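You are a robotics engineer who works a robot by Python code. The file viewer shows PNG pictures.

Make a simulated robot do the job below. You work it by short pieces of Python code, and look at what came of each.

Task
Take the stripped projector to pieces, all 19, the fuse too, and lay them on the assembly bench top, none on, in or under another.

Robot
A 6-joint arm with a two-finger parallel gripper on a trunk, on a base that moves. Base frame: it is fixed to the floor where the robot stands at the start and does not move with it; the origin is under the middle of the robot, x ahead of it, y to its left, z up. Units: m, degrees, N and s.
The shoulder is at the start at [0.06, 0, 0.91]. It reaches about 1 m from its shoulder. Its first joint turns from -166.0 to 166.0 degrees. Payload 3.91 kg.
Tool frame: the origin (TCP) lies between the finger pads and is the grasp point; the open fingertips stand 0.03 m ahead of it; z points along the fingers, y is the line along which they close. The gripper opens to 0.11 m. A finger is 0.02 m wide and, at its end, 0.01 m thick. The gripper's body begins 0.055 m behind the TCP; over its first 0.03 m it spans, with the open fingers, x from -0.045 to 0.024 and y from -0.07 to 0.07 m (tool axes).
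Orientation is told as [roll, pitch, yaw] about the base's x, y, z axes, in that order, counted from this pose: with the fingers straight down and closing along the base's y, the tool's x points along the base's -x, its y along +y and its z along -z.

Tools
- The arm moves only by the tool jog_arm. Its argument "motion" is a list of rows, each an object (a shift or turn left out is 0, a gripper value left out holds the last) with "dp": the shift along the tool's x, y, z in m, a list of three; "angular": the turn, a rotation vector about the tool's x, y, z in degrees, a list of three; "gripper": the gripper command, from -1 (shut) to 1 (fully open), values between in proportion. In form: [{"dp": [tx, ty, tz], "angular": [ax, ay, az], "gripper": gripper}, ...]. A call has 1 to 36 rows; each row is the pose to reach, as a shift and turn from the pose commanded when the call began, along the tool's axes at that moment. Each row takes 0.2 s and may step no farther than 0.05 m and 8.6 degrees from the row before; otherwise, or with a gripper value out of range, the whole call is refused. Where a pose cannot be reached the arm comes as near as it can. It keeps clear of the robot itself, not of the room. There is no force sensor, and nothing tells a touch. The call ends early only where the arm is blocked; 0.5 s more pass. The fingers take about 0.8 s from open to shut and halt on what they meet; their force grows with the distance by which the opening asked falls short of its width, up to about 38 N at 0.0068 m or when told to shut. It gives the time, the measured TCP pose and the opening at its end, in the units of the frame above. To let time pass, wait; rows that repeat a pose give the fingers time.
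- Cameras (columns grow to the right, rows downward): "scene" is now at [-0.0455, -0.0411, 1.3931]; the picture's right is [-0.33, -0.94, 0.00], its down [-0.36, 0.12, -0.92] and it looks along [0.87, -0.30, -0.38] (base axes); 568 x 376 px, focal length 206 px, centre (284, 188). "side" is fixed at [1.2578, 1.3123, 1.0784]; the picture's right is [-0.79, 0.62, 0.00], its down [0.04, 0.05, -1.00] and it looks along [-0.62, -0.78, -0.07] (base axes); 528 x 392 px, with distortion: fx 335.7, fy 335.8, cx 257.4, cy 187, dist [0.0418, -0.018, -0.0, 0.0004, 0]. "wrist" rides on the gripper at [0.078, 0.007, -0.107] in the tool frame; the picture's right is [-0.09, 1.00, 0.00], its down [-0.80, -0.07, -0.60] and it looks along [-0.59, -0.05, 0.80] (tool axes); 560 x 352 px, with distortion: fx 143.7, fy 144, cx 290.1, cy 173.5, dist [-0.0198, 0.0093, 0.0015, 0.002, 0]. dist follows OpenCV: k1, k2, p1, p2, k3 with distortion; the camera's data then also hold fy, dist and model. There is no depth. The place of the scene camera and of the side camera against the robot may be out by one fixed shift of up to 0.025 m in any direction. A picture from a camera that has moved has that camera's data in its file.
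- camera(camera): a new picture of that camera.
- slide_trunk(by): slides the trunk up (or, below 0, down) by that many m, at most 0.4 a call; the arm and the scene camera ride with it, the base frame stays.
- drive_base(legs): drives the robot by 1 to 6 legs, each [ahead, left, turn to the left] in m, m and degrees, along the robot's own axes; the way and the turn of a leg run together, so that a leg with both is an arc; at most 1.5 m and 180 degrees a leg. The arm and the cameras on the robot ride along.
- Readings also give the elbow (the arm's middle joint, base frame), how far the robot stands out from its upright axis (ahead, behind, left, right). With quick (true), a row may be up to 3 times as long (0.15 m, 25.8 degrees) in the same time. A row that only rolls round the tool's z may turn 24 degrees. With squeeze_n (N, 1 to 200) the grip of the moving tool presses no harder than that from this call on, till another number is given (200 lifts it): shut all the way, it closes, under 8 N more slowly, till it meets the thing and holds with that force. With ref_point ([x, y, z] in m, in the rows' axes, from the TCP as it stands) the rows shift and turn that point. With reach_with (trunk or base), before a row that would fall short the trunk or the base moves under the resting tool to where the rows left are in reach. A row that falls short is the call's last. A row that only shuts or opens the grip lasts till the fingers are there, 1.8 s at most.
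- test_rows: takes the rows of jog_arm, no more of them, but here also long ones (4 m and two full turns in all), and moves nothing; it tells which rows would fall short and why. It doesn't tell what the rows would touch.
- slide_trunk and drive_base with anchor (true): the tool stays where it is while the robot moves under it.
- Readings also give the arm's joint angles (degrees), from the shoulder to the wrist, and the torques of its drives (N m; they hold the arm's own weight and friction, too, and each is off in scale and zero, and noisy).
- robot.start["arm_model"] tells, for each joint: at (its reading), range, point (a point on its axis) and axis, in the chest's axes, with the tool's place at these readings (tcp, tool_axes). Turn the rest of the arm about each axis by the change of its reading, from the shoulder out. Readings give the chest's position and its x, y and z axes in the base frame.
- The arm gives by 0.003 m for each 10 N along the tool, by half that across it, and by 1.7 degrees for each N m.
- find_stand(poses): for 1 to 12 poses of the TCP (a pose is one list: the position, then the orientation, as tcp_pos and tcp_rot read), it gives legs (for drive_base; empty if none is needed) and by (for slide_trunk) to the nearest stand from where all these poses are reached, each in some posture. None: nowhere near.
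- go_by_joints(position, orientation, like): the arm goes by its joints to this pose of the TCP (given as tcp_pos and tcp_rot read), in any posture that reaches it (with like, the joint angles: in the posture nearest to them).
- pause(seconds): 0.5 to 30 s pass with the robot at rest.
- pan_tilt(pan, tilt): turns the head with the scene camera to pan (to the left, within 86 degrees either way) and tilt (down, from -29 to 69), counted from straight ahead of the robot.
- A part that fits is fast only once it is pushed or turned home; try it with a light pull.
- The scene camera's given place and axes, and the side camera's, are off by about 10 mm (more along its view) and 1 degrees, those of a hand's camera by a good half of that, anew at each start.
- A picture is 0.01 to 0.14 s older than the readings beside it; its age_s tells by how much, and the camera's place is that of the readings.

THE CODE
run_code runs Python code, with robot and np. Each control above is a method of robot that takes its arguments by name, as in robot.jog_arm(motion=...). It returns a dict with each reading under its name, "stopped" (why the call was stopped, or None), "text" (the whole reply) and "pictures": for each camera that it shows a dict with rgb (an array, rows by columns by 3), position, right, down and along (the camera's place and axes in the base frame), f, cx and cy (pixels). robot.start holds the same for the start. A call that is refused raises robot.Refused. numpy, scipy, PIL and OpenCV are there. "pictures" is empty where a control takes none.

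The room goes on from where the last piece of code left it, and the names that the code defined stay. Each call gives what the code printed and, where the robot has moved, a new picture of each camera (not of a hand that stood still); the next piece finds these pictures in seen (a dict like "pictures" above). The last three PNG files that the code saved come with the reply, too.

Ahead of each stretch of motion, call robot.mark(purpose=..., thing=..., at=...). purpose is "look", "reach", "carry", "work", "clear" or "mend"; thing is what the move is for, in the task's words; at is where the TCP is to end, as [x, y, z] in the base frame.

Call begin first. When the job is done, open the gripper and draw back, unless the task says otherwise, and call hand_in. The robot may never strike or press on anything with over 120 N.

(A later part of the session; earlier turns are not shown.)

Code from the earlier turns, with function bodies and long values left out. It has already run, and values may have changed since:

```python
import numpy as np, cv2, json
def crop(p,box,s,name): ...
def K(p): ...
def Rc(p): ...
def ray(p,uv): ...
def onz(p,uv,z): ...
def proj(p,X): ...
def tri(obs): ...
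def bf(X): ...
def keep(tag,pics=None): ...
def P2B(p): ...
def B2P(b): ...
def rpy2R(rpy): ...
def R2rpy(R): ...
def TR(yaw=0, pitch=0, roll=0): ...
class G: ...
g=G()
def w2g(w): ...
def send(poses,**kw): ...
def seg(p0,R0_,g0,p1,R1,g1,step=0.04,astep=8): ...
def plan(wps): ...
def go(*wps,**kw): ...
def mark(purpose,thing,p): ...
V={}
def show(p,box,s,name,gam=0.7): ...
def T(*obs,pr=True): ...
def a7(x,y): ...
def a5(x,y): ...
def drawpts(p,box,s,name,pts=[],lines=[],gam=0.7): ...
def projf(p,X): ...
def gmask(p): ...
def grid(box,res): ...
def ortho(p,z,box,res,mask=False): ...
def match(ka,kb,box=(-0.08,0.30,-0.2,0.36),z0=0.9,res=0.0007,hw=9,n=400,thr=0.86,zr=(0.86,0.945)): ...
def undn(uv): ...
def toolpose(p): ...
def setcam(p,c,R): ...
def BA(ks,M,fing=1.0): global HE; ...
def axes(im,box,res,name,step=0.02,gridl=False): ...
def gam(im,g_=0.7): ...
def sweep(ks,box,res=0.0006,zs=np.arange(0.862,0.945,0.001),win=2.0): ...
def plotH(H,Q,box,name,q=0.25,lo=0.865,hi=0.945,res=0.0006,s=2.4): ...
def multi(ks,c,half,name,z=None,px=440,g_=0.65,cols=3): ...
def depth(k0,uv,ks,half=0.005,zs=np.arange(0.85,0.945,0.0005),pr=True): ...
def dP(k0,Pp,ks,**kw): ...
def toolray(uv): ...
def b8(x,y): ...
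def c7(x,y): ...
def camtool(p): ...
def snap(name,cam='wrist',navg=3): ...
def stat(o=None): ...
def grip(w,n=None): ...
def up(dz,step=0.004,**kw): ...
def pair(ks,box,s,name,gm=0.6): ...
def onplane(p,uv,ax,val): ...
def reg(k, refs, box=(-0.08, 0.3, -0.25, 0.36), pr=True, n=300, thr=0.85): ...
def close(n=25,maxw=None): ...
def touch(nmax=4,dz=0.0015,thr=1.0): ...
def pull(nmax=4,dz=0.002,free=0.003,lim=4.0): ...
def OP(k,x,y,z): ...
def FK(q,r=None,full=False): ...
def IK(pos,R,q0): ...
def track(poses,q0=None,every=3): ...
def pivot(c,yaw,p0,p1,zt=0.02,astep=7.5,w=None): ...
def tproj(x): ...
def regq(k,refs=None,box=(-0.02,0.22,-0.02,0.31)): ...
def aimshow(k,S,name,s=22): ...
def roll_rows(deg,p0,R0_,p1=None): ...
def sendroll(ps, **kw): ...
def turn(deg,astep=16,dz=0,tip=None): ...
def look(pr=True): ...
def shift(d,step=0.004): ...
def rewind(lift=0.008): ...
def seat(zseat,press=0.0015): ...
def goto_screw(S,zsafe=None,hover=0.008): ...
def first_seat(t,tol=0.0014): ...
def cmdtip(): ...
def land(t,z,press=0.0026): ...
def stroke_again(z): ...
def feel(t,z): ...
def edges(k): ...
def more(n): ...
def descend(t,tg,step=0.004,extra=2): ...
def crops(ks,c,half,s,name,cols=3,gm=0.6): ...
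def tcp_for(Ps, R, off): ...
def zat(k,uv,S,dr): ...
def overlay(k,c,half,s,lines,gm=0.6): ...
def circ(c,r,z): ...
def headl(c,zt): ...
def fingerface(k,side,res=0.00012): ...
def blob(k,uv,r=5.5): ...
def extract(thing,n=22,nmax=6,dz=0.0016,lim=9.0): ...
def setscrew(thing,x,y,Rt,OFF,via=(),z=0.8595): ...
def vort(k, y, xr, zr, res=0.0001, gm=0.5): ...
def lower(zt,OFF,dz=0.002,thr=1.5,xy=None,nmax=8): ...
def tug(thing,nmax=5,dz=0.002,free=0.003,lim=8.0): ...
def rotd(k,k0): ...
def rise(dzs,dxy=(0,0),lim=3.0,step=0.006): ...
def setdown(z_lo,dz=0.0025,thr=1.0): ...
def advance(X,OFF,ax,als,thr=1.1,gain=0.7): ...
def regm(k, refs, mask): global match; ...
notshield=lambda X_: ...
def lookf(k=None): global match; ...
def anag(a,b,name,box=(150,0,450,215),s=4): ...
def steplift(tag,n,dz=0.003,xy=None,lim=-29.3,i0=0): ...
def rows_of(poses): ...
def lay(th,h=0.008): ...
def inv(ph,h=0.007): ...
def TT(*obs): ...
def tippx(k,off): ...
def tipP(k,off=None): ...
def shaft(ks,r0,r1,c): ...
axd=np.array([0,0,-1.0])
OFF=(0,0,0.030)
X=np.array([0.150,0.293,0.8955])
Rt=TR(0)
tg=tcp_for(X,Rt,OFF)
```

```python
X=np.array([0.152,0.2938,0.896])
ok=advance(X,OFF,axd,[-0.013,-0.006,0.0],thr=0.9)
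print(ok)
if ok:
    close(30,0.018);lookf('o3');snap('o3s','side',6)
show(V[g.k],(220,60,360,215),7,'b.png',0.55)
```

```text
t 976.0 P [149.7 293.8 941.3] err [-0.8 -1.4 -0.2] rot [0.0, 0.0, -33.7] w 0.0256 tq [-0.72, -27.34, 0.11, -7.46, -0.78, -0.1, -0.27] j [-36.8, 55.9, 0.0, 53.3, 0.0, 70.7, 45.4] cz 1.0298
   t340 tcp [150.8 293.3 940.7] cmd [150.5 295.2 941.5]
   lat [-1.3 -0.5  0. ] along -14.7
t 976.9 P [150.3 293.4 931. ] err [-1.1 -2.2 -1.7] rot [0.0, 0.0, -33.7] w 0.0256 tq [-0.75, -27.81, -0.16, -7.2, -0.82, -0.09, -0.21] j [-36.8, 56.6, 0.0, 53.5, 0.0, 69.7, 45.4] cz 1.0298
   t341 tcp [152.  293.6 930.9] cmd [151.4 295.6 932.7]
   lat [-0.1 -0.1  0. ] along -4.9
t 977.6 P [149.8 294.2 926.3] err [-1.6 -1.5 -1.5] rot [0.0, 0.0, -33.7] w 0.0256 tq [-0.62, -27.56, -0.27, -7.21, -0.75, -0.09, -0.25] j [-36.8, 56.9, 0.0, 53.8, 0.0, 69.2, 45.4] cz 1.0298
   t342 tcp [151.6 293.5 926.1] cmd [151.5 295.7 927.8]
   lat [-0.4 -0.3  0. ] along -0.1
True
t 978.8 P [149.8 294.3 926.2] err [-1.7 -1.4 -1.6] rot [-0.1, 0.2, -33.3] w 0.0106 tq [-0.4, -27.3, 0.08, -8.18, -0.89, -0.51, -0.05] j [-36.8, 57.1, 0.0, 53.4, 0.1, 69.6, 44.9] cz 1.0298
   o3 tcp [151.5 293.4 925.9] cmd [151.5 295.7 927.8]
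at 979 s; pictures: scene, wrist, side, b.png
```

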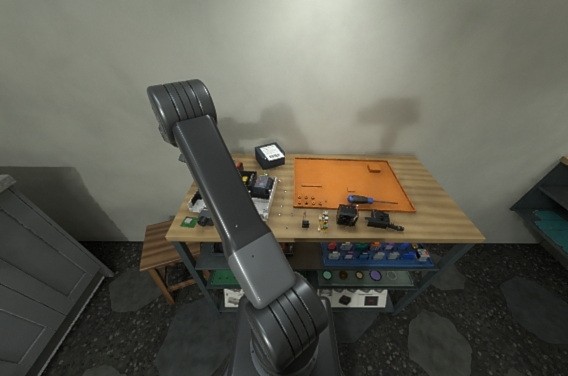

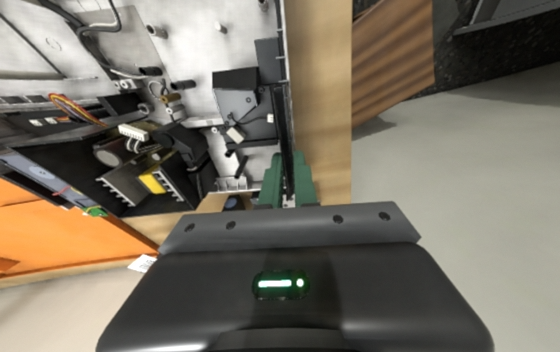

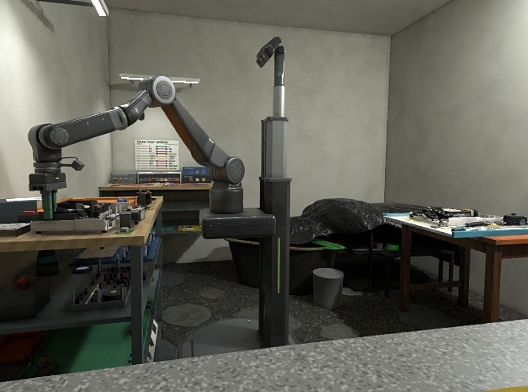

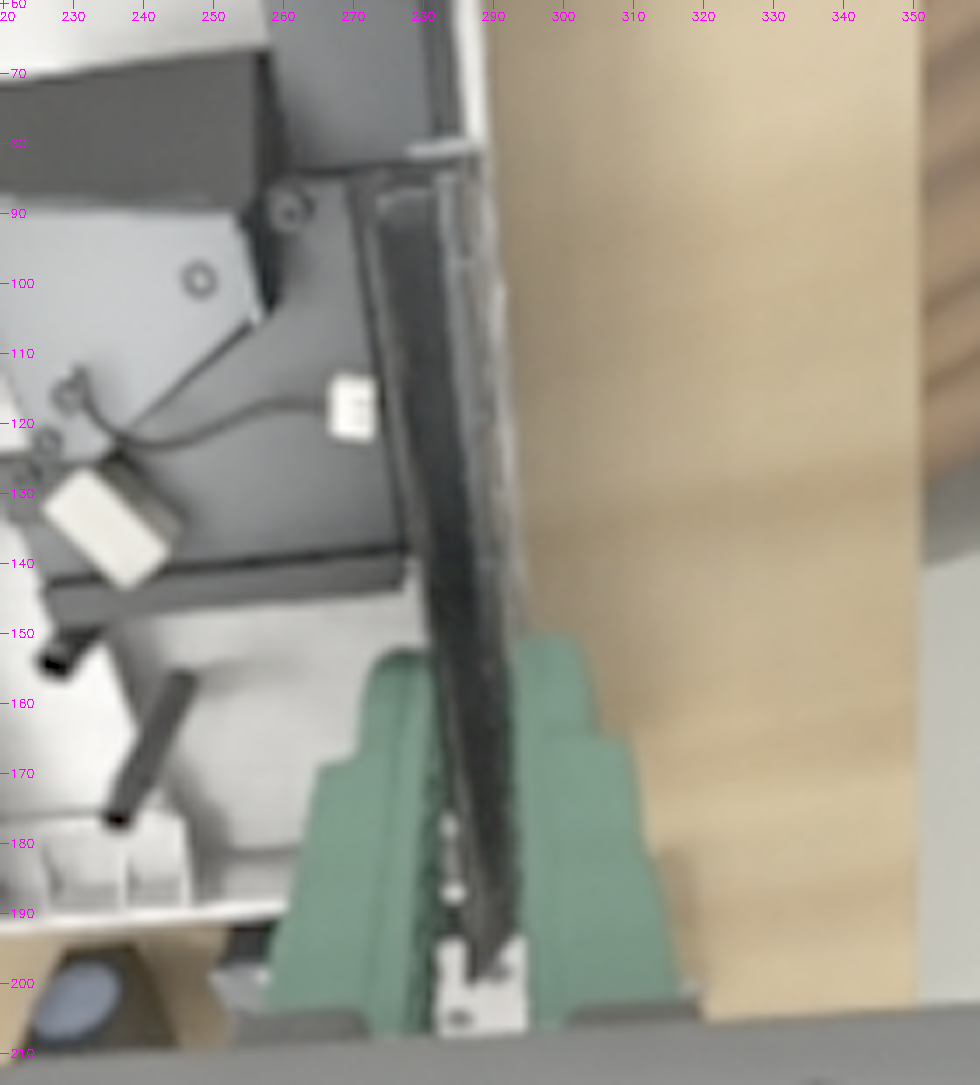

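```python
mark('work','side vent of the projector',B2P(g.pos)+[0,0,0.008])
z0=g.r['tcp_pos'][2];q0=g.r['joint torques'][1]
for i in range(4):
    up(0.002)
    if g.r['tcp_pos'][2]-z0>0.003 or q0-g.r['joint torques'][1]>8: break
snap('o4');snap('o4s','side',6)
anag('o3','o4','a.png',box=(120,0,420,215),s=4)
anag('o3s','o4s','b.png',box=(10,170,150,250),s=9)
```

```text
t 979.2 P [149.8 294.3 926.2] err [-1.7 -1.4 -3.6] rot [-0.1, 0.2, -33.3] w 0.0106 tq [0.4, -30.25, -0.05, -9.84, -1.14, -0.23, -0.04] j [-36.8, 57.1, 0.0, 53.5, 0.1, 69.5, 44.9] cz 1.0297
t 979.8 P [149.7 292.9 927.6] err [-1.7 -2.8 -4.2] rot [0.0, 0.3, -33.4] w 0.0106 tq [-1.93, -33.4, -0.19, -10.4, -0.88, -0.35, -0.17] j [-36.7, 57.0, 0.0, 53.4, 0.3, 69.7, 44.8] cz 1.029
t 980.2 P [150.3 292.8 928.9] err [-1.2 -2.9 -4.9] rot [0.2, 0.1, -33.3] w 0.0103 tq [-2.3, -33.48, 0.33, -11.4, -0.89, -0.11, -0.08] j [-36.7, 56.7, 0.0, 53.6, 0.4, 69.5, 44.7] cz 1.0291
t 980.7 P [149.7 295.1 931.6] err [-1.7 -0.6 -4.2] rot [0.5, 0.2, -33.2] w 0.0103 tq [-2.15, -33.08, -0.2, -11.22, -0.92, -0.05, -0.09] j [-36.7, 56.5, 0.0, 53.7, 0.5, 69.5, 44.7] cz 1.0291
at 981 s; pictures: scene, wrist, side, a.png, b.png
```

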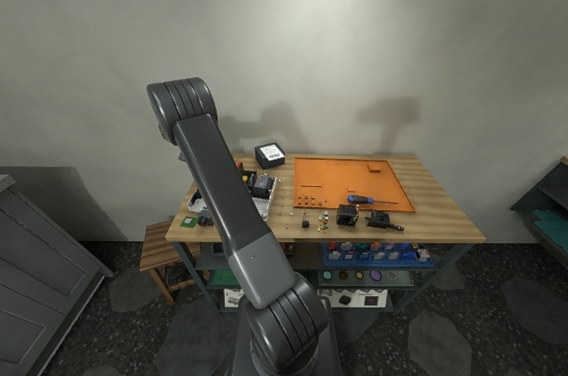

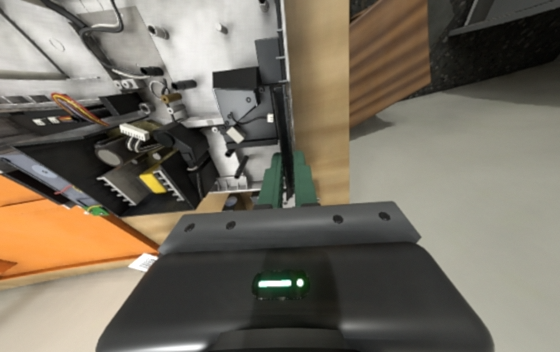

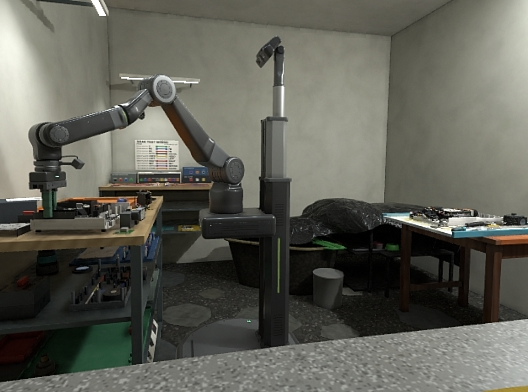

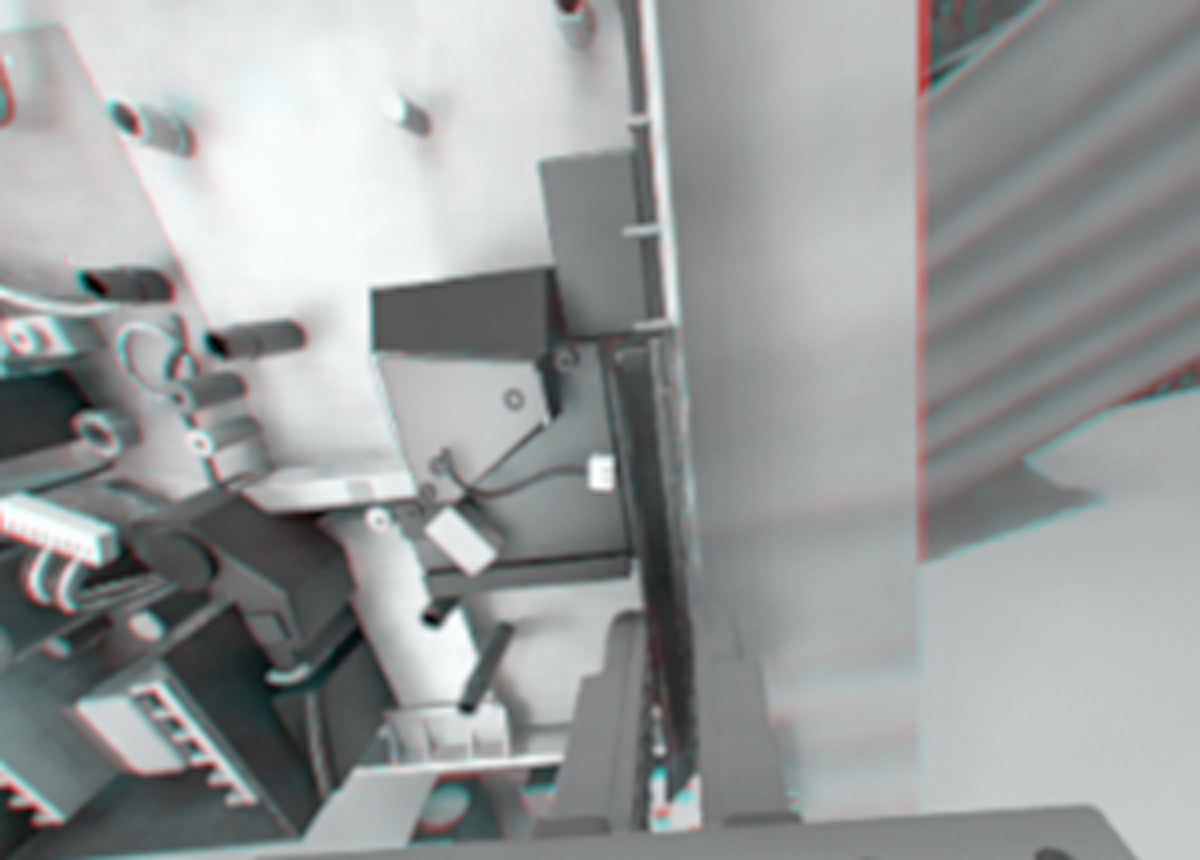

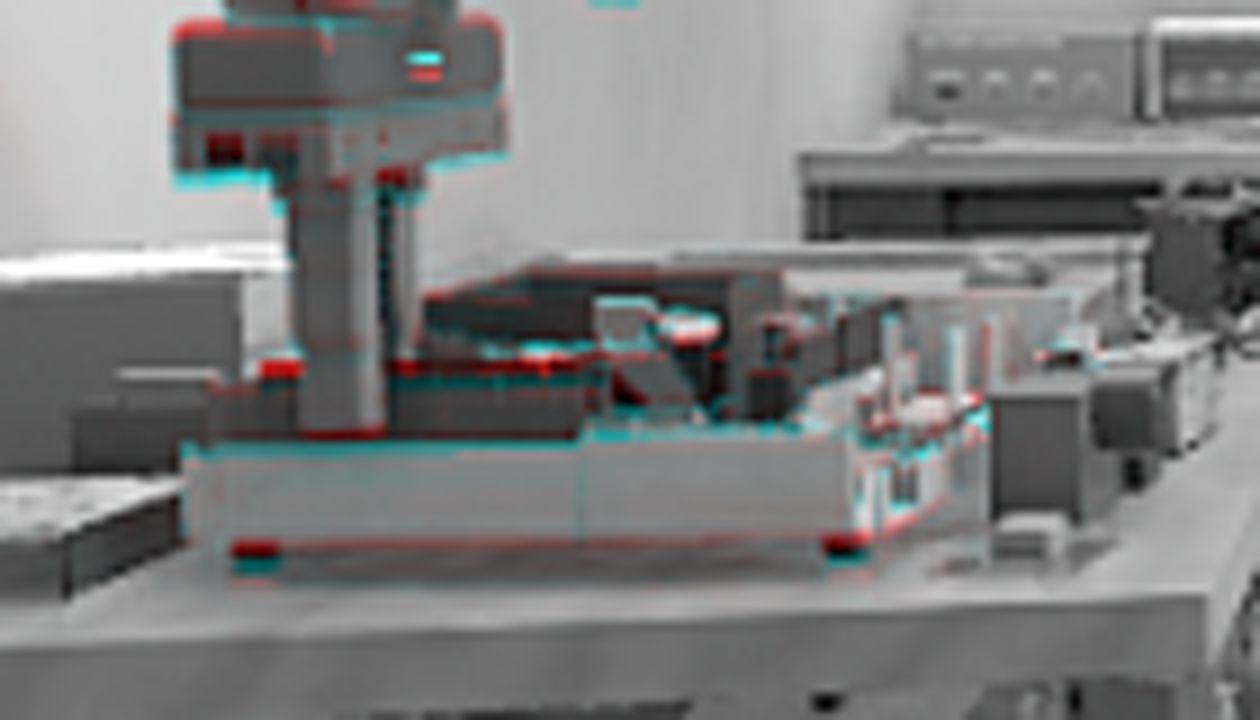

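```python
mark('clear','side vent of the projector',B2P(g.pos)+[0,0,0.04])
up(-0.008,step=0.003)
grip(0.026,200)
b0=B2P(g.pos)
Rt=TR(-90);X=np.array([0.1285,0.1945,0.897]);tg=tcp_for(X,Rt,OFF)
go({'p':b0+[0,0,0.025],'step':0.015},{'p':b0+[-0.003,-0.01,0.052]})
mark('reach','black block in the projector',tg)
go({'p':tg+[0,0.012,0.055],'R':Rt,'w':0.058},{'p':tg+[0.001,0.002,0.038],'step':0.012})
lookf('o5')
show(V['o5'],(220,90,360,215),8,'a.png',0.5)
multi(['o5','o1','o2'],(0.130,0.185,0.903),0.04,'b.png',px=480,g_=0.45)
```

```text
t 981.6 P [149.4 294.1 925.7] err [-2.1 -1.5 -2.1] rot [-0.2, 0.3, -33.3] w 0.0103 tq [-0.29, -31.35, -0.02, -8.6, -0.72, 0.34, -0.11] j [-36.8, 57.1, 0.0, 53.3, 0.2, 69.9, 44.9] cz 1.0292
t 982.5 P [149.8 295.5 927.5] err [-1.6 -0.2 -0.3] rot [-0.2, 0.0, -33.7] w 0.0263 tq [-0.52, -27.64, -0.25, -7.7, -0.85, -0.14, -0.22] j [-36.9, 56.9, 0.0, 53.6, -0.1, 69.5, 45.5] cz 1.0291
t 983.6 P [147.2 282.7 980.2] err [-1.3 -3.   0.4] rot [-0.1, -0.1, -33.7] w 0.0263 tq [-0.68, -26.71, -0.08, -7.68, -0.87, 0.06, -0.19] j [-36.3, 52.5, 0.0, 53.2, -0.1, 74.2, 45.0] cz 1.0308
t 986.7 P [127.4 195.5 965. ] err [-2.1 -1.  -0. ] rot [-0.3, 0.0, -123.6] w 0.0579 tq [-0.59, -23.77, 0.01, -7.14, -0.81, -0.05, -0.31] j [-31.3, 45.4, 0.0, 69.4, 0.2, 65.3, 129.7] cz 1.0308
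   o5 tcp [129.8 194.2 964.6] cmd [129.5 196.5 965. ]
at 987 s; pictures: scene, wrist, side, a.png, b.png
```

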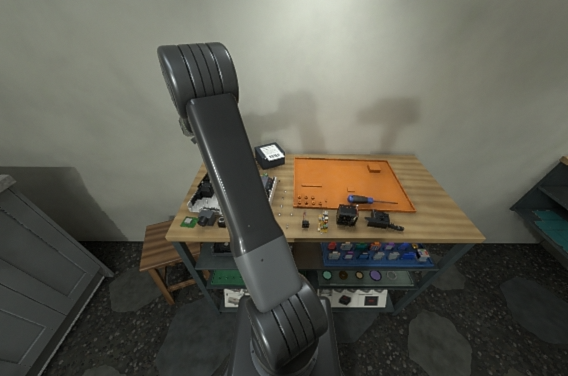

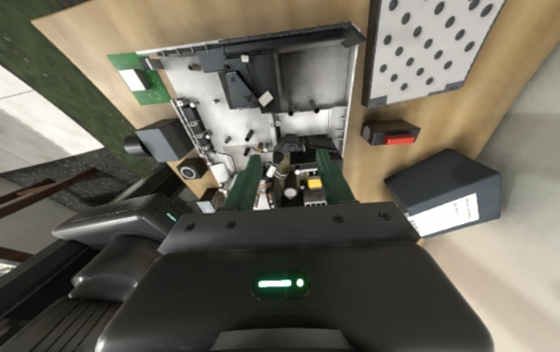

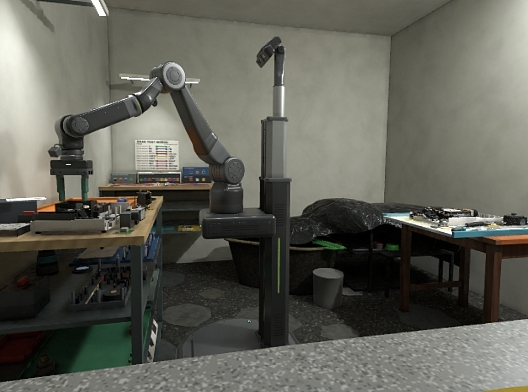

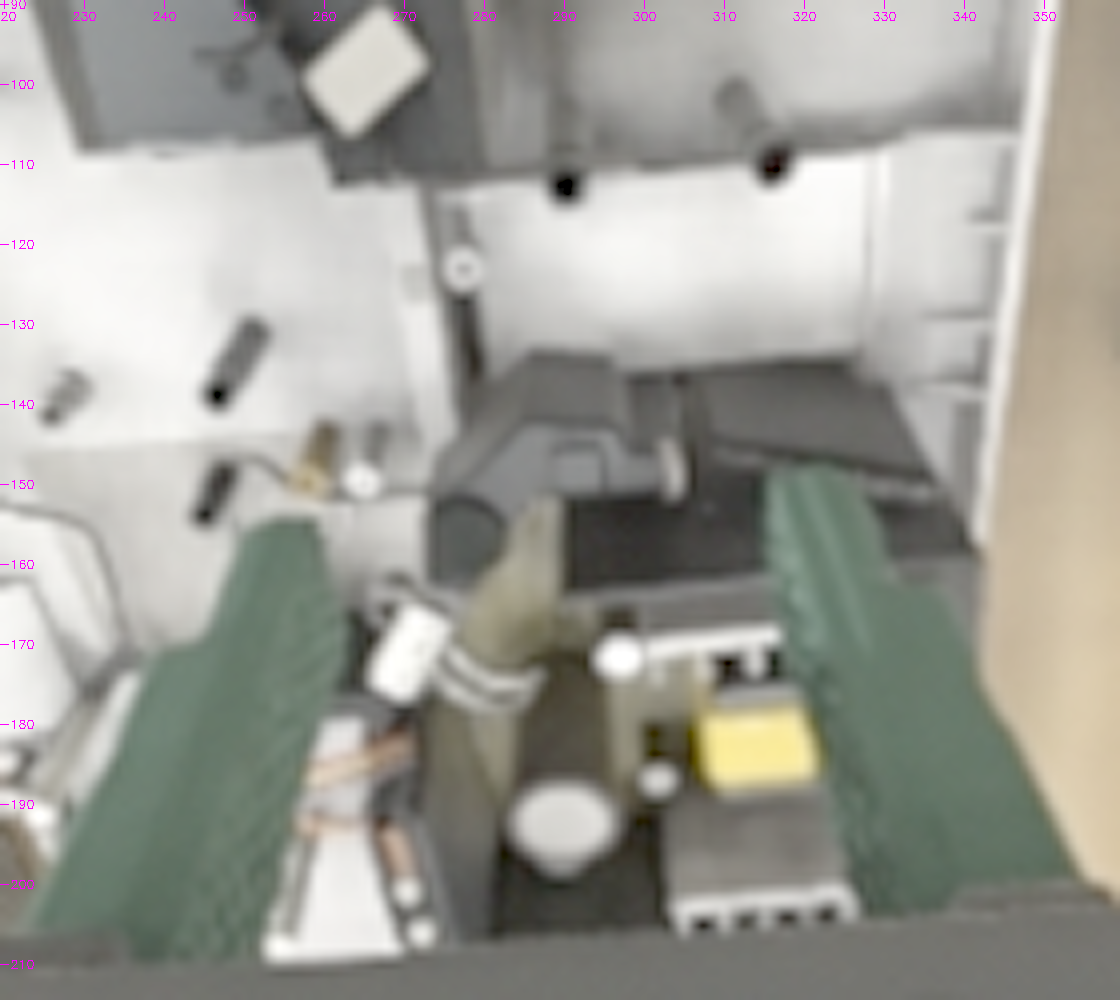

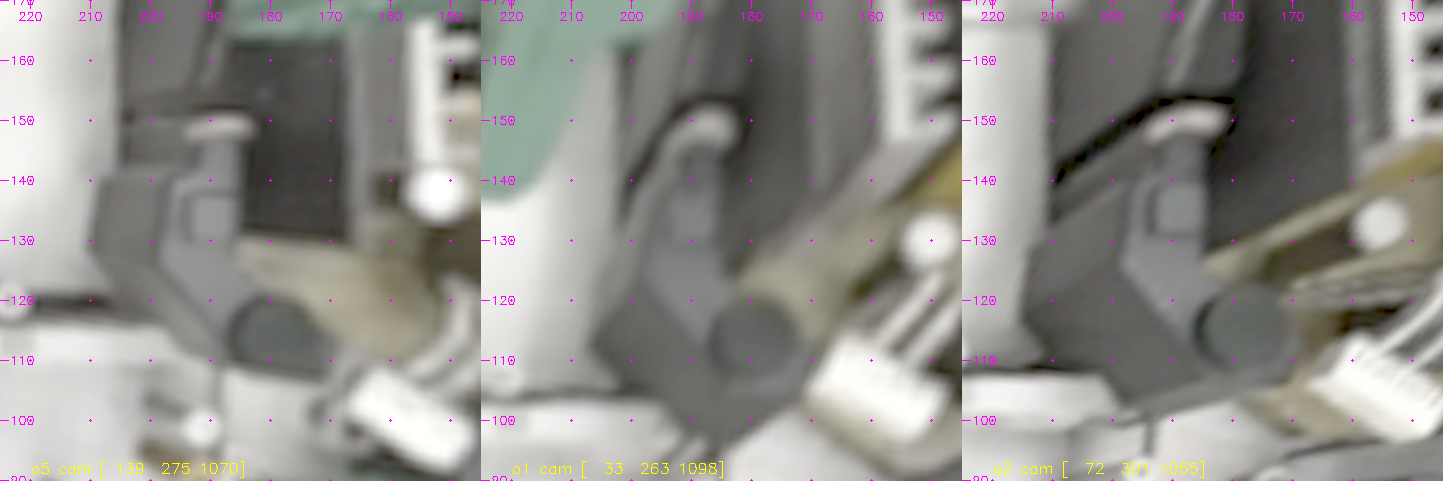

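```python
tg=np.array([0.06,0.20,1.11]);mark('clear','projector chassis',tg)
b0=B2P(g.pos)
go({'p':b0+[-0.005,0,0.04],'w':0.075},{'p':tg,'w':0.11})
snap('fin',navg=6);snap('finc','scene',8);snap('fins','side',6)
show(V['fin'],(140,20,480,215),4.3,'a.png',0.75)
show(V['finc'],(250,135,430,245),8,'b.png',0.8)
```

```text
t 988.4 P [  58.9  196.  1111.1] err [-1.1 -4.   1.1] rot [0.1, 0.0, -123.7] w 0.1099 tq [-0.31, -19.17, -0.12, -8.33, -0.71, 0.02, -0.29] j [-36.4, 30.1, 0.0, 69.6, -0.1, 80.1, 134.9] cz 1.0288
at 988 s; pictures: scene, wrist, side, a.png, b.png
```

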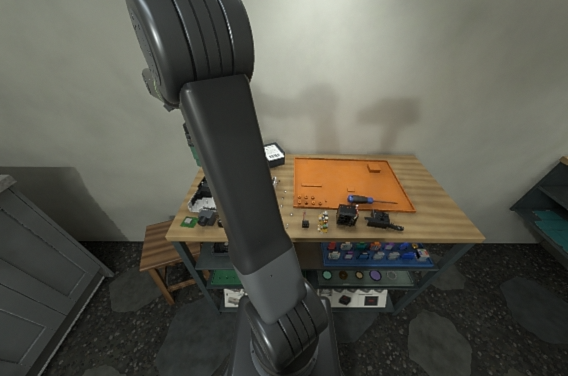

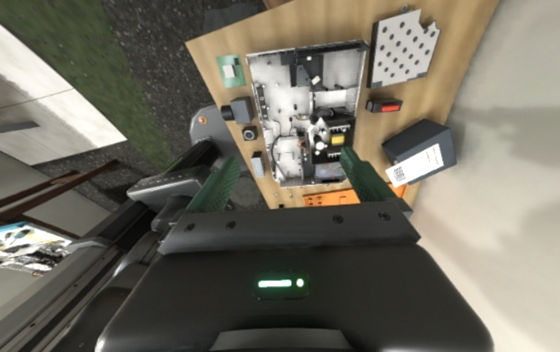

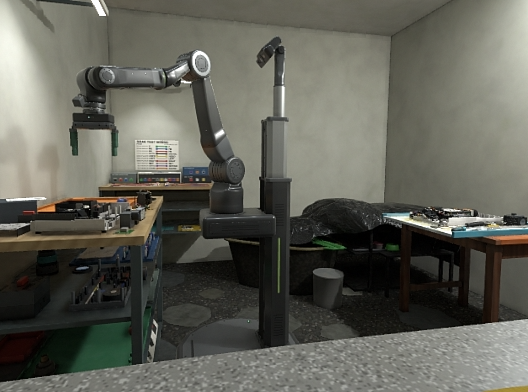

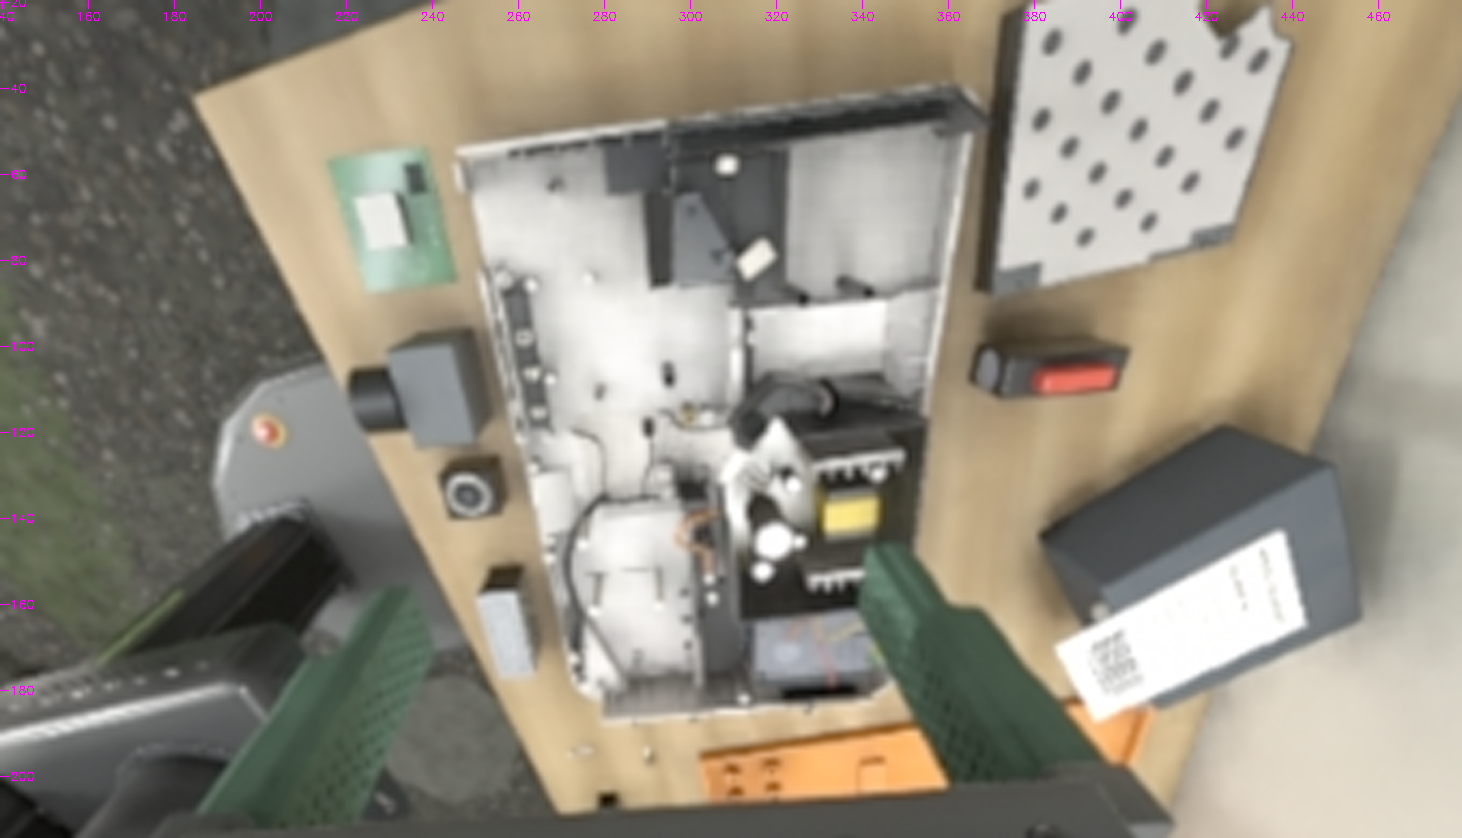

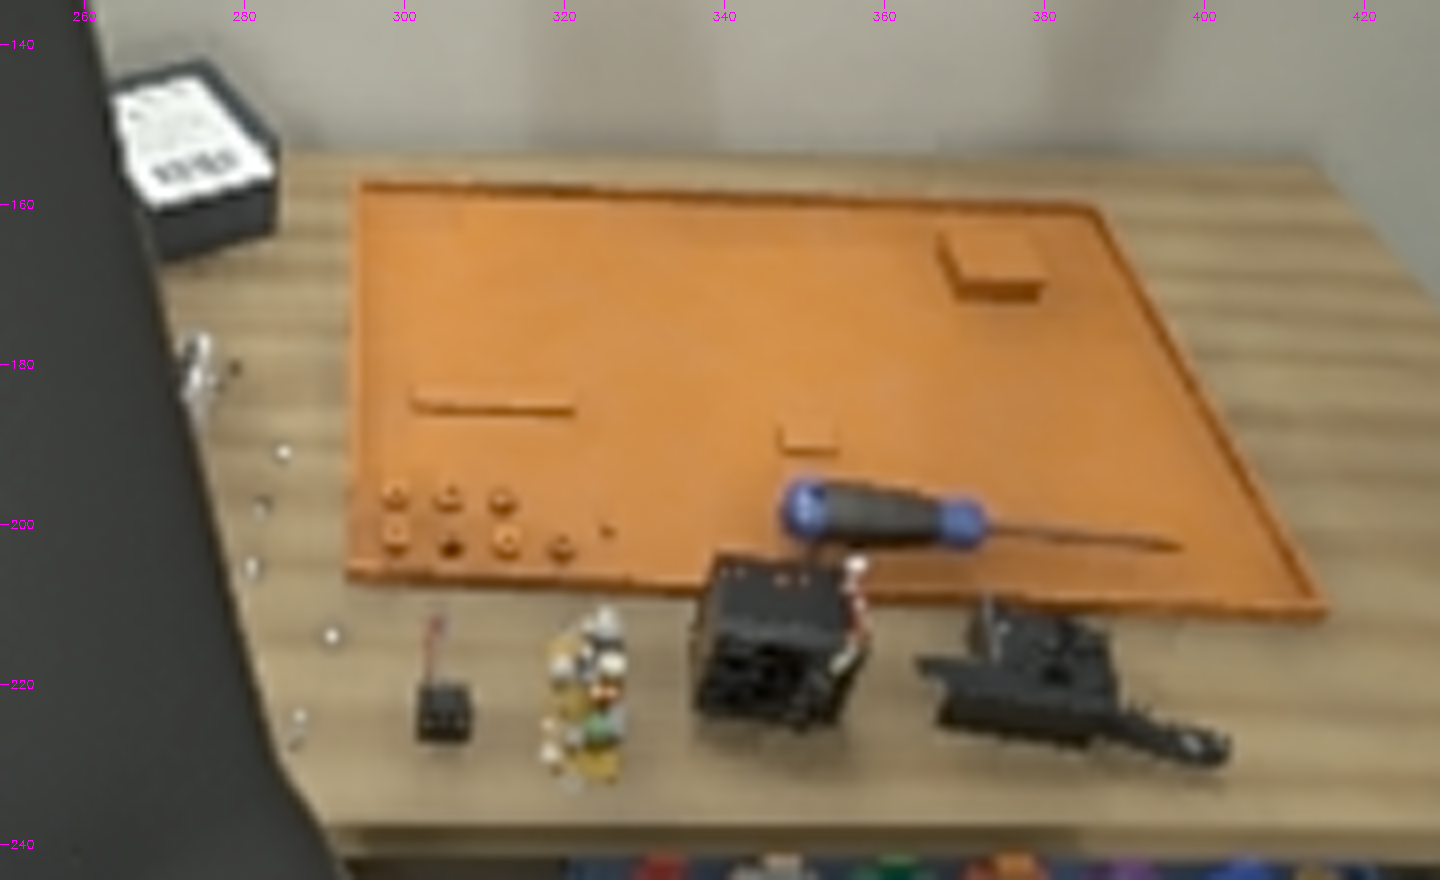

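```python
crops(['n9','n7','i7','i8','q5','q4'],(0.04,-0.293,0.885),45,5.3,'a.png',gm=0.5)
print([k for k in V if k[0] in 'kmnpq' and 'tcp' in V[k]])
multi(['p6','q4','p2','q2','p7','n9'],(0.225,0.0,0.855),0.045,'b.png',px=480,g_=0.8)
```

```text
['p1', 'p2', 'p3', 'm1', 'm2', 'm3', 'm4', 'm5', 'k1', 'k2', 'k3', 'k4', 'k5', 'n1', 'n2', 'n3', 'n4', 'q1', 'q2', 'm0', 'n0', 'n5', 'n6', 'n7', 'n8', 'n9', 'n10', 'n11', 'n12', 'n13', 'n14', 'n15', 'p4', 'p5', 'p6', 'p7', 'p8', 'p9', 'q3', 'q4', 'q5']
at 988 s; pictures: a.png, b.png
```

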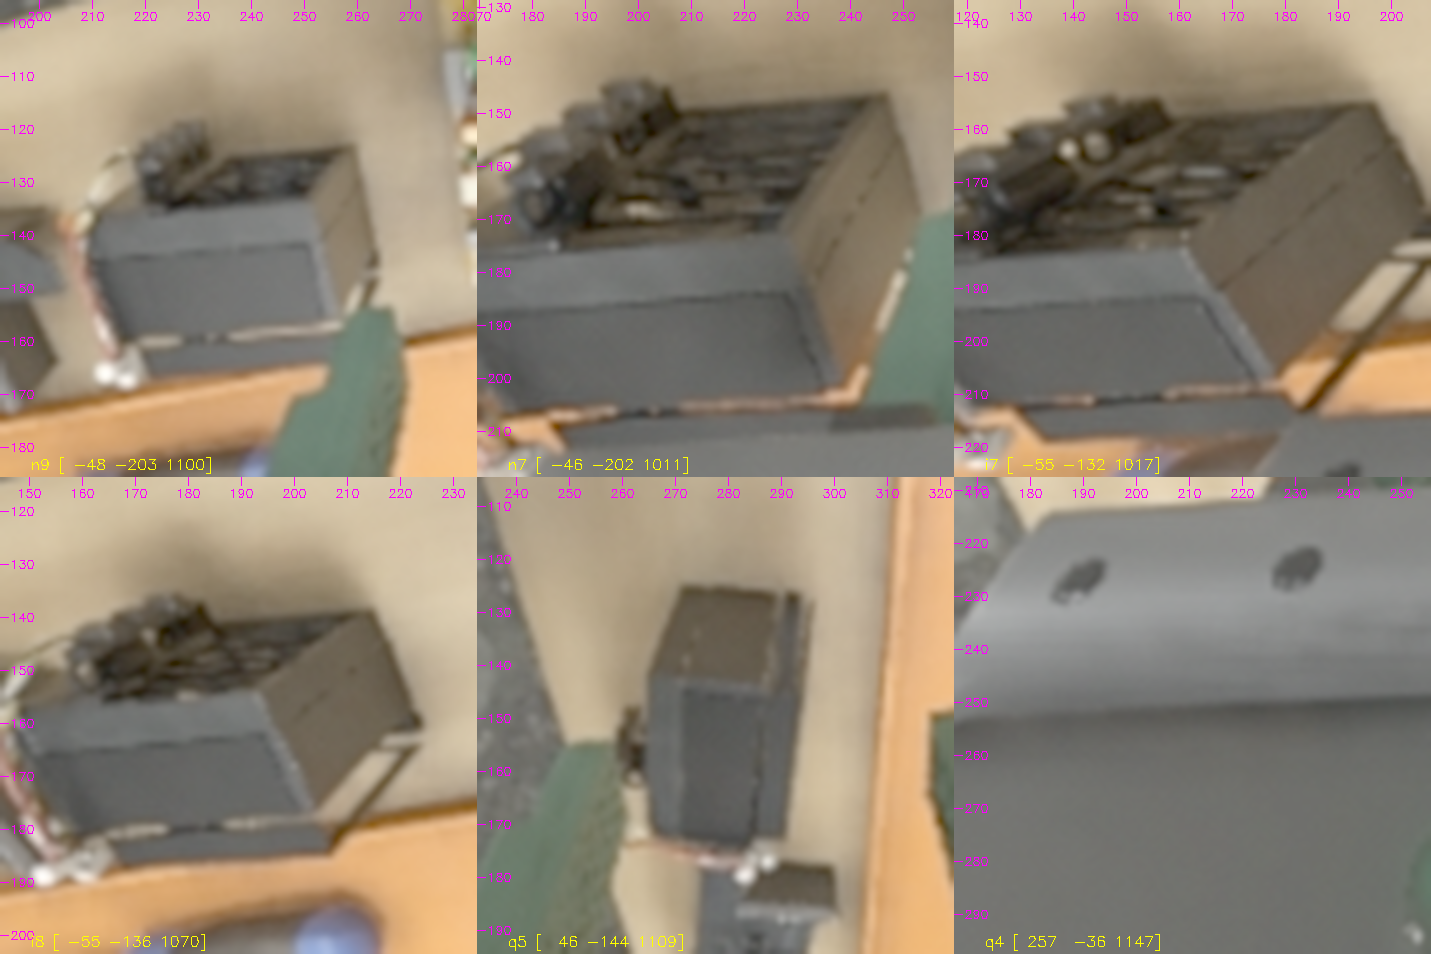

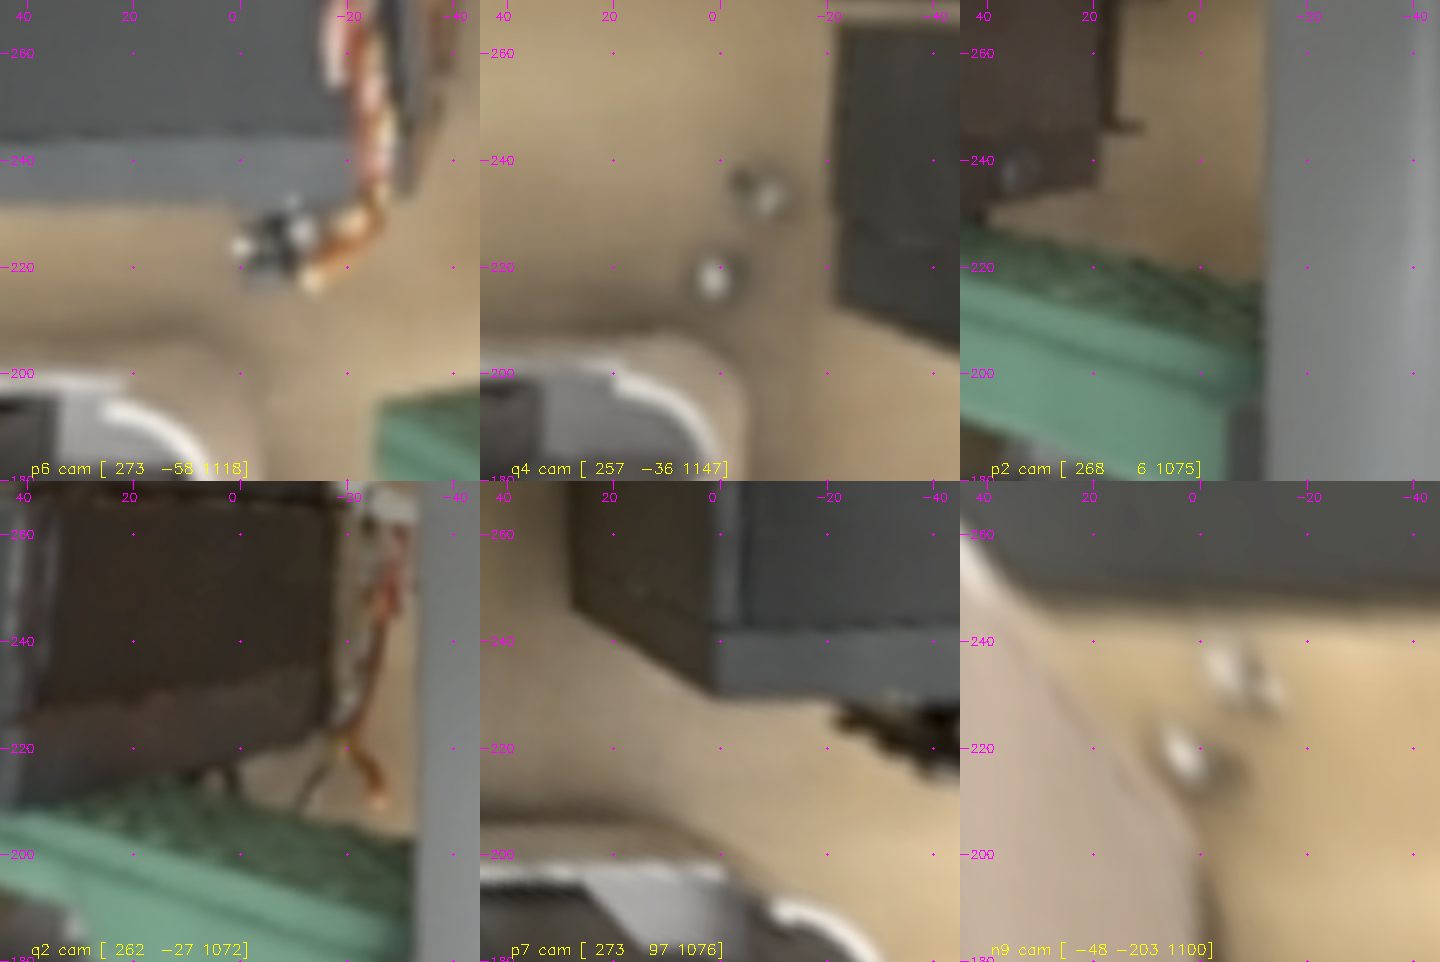

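Request:
hand_in()

```text
Handed in.
```

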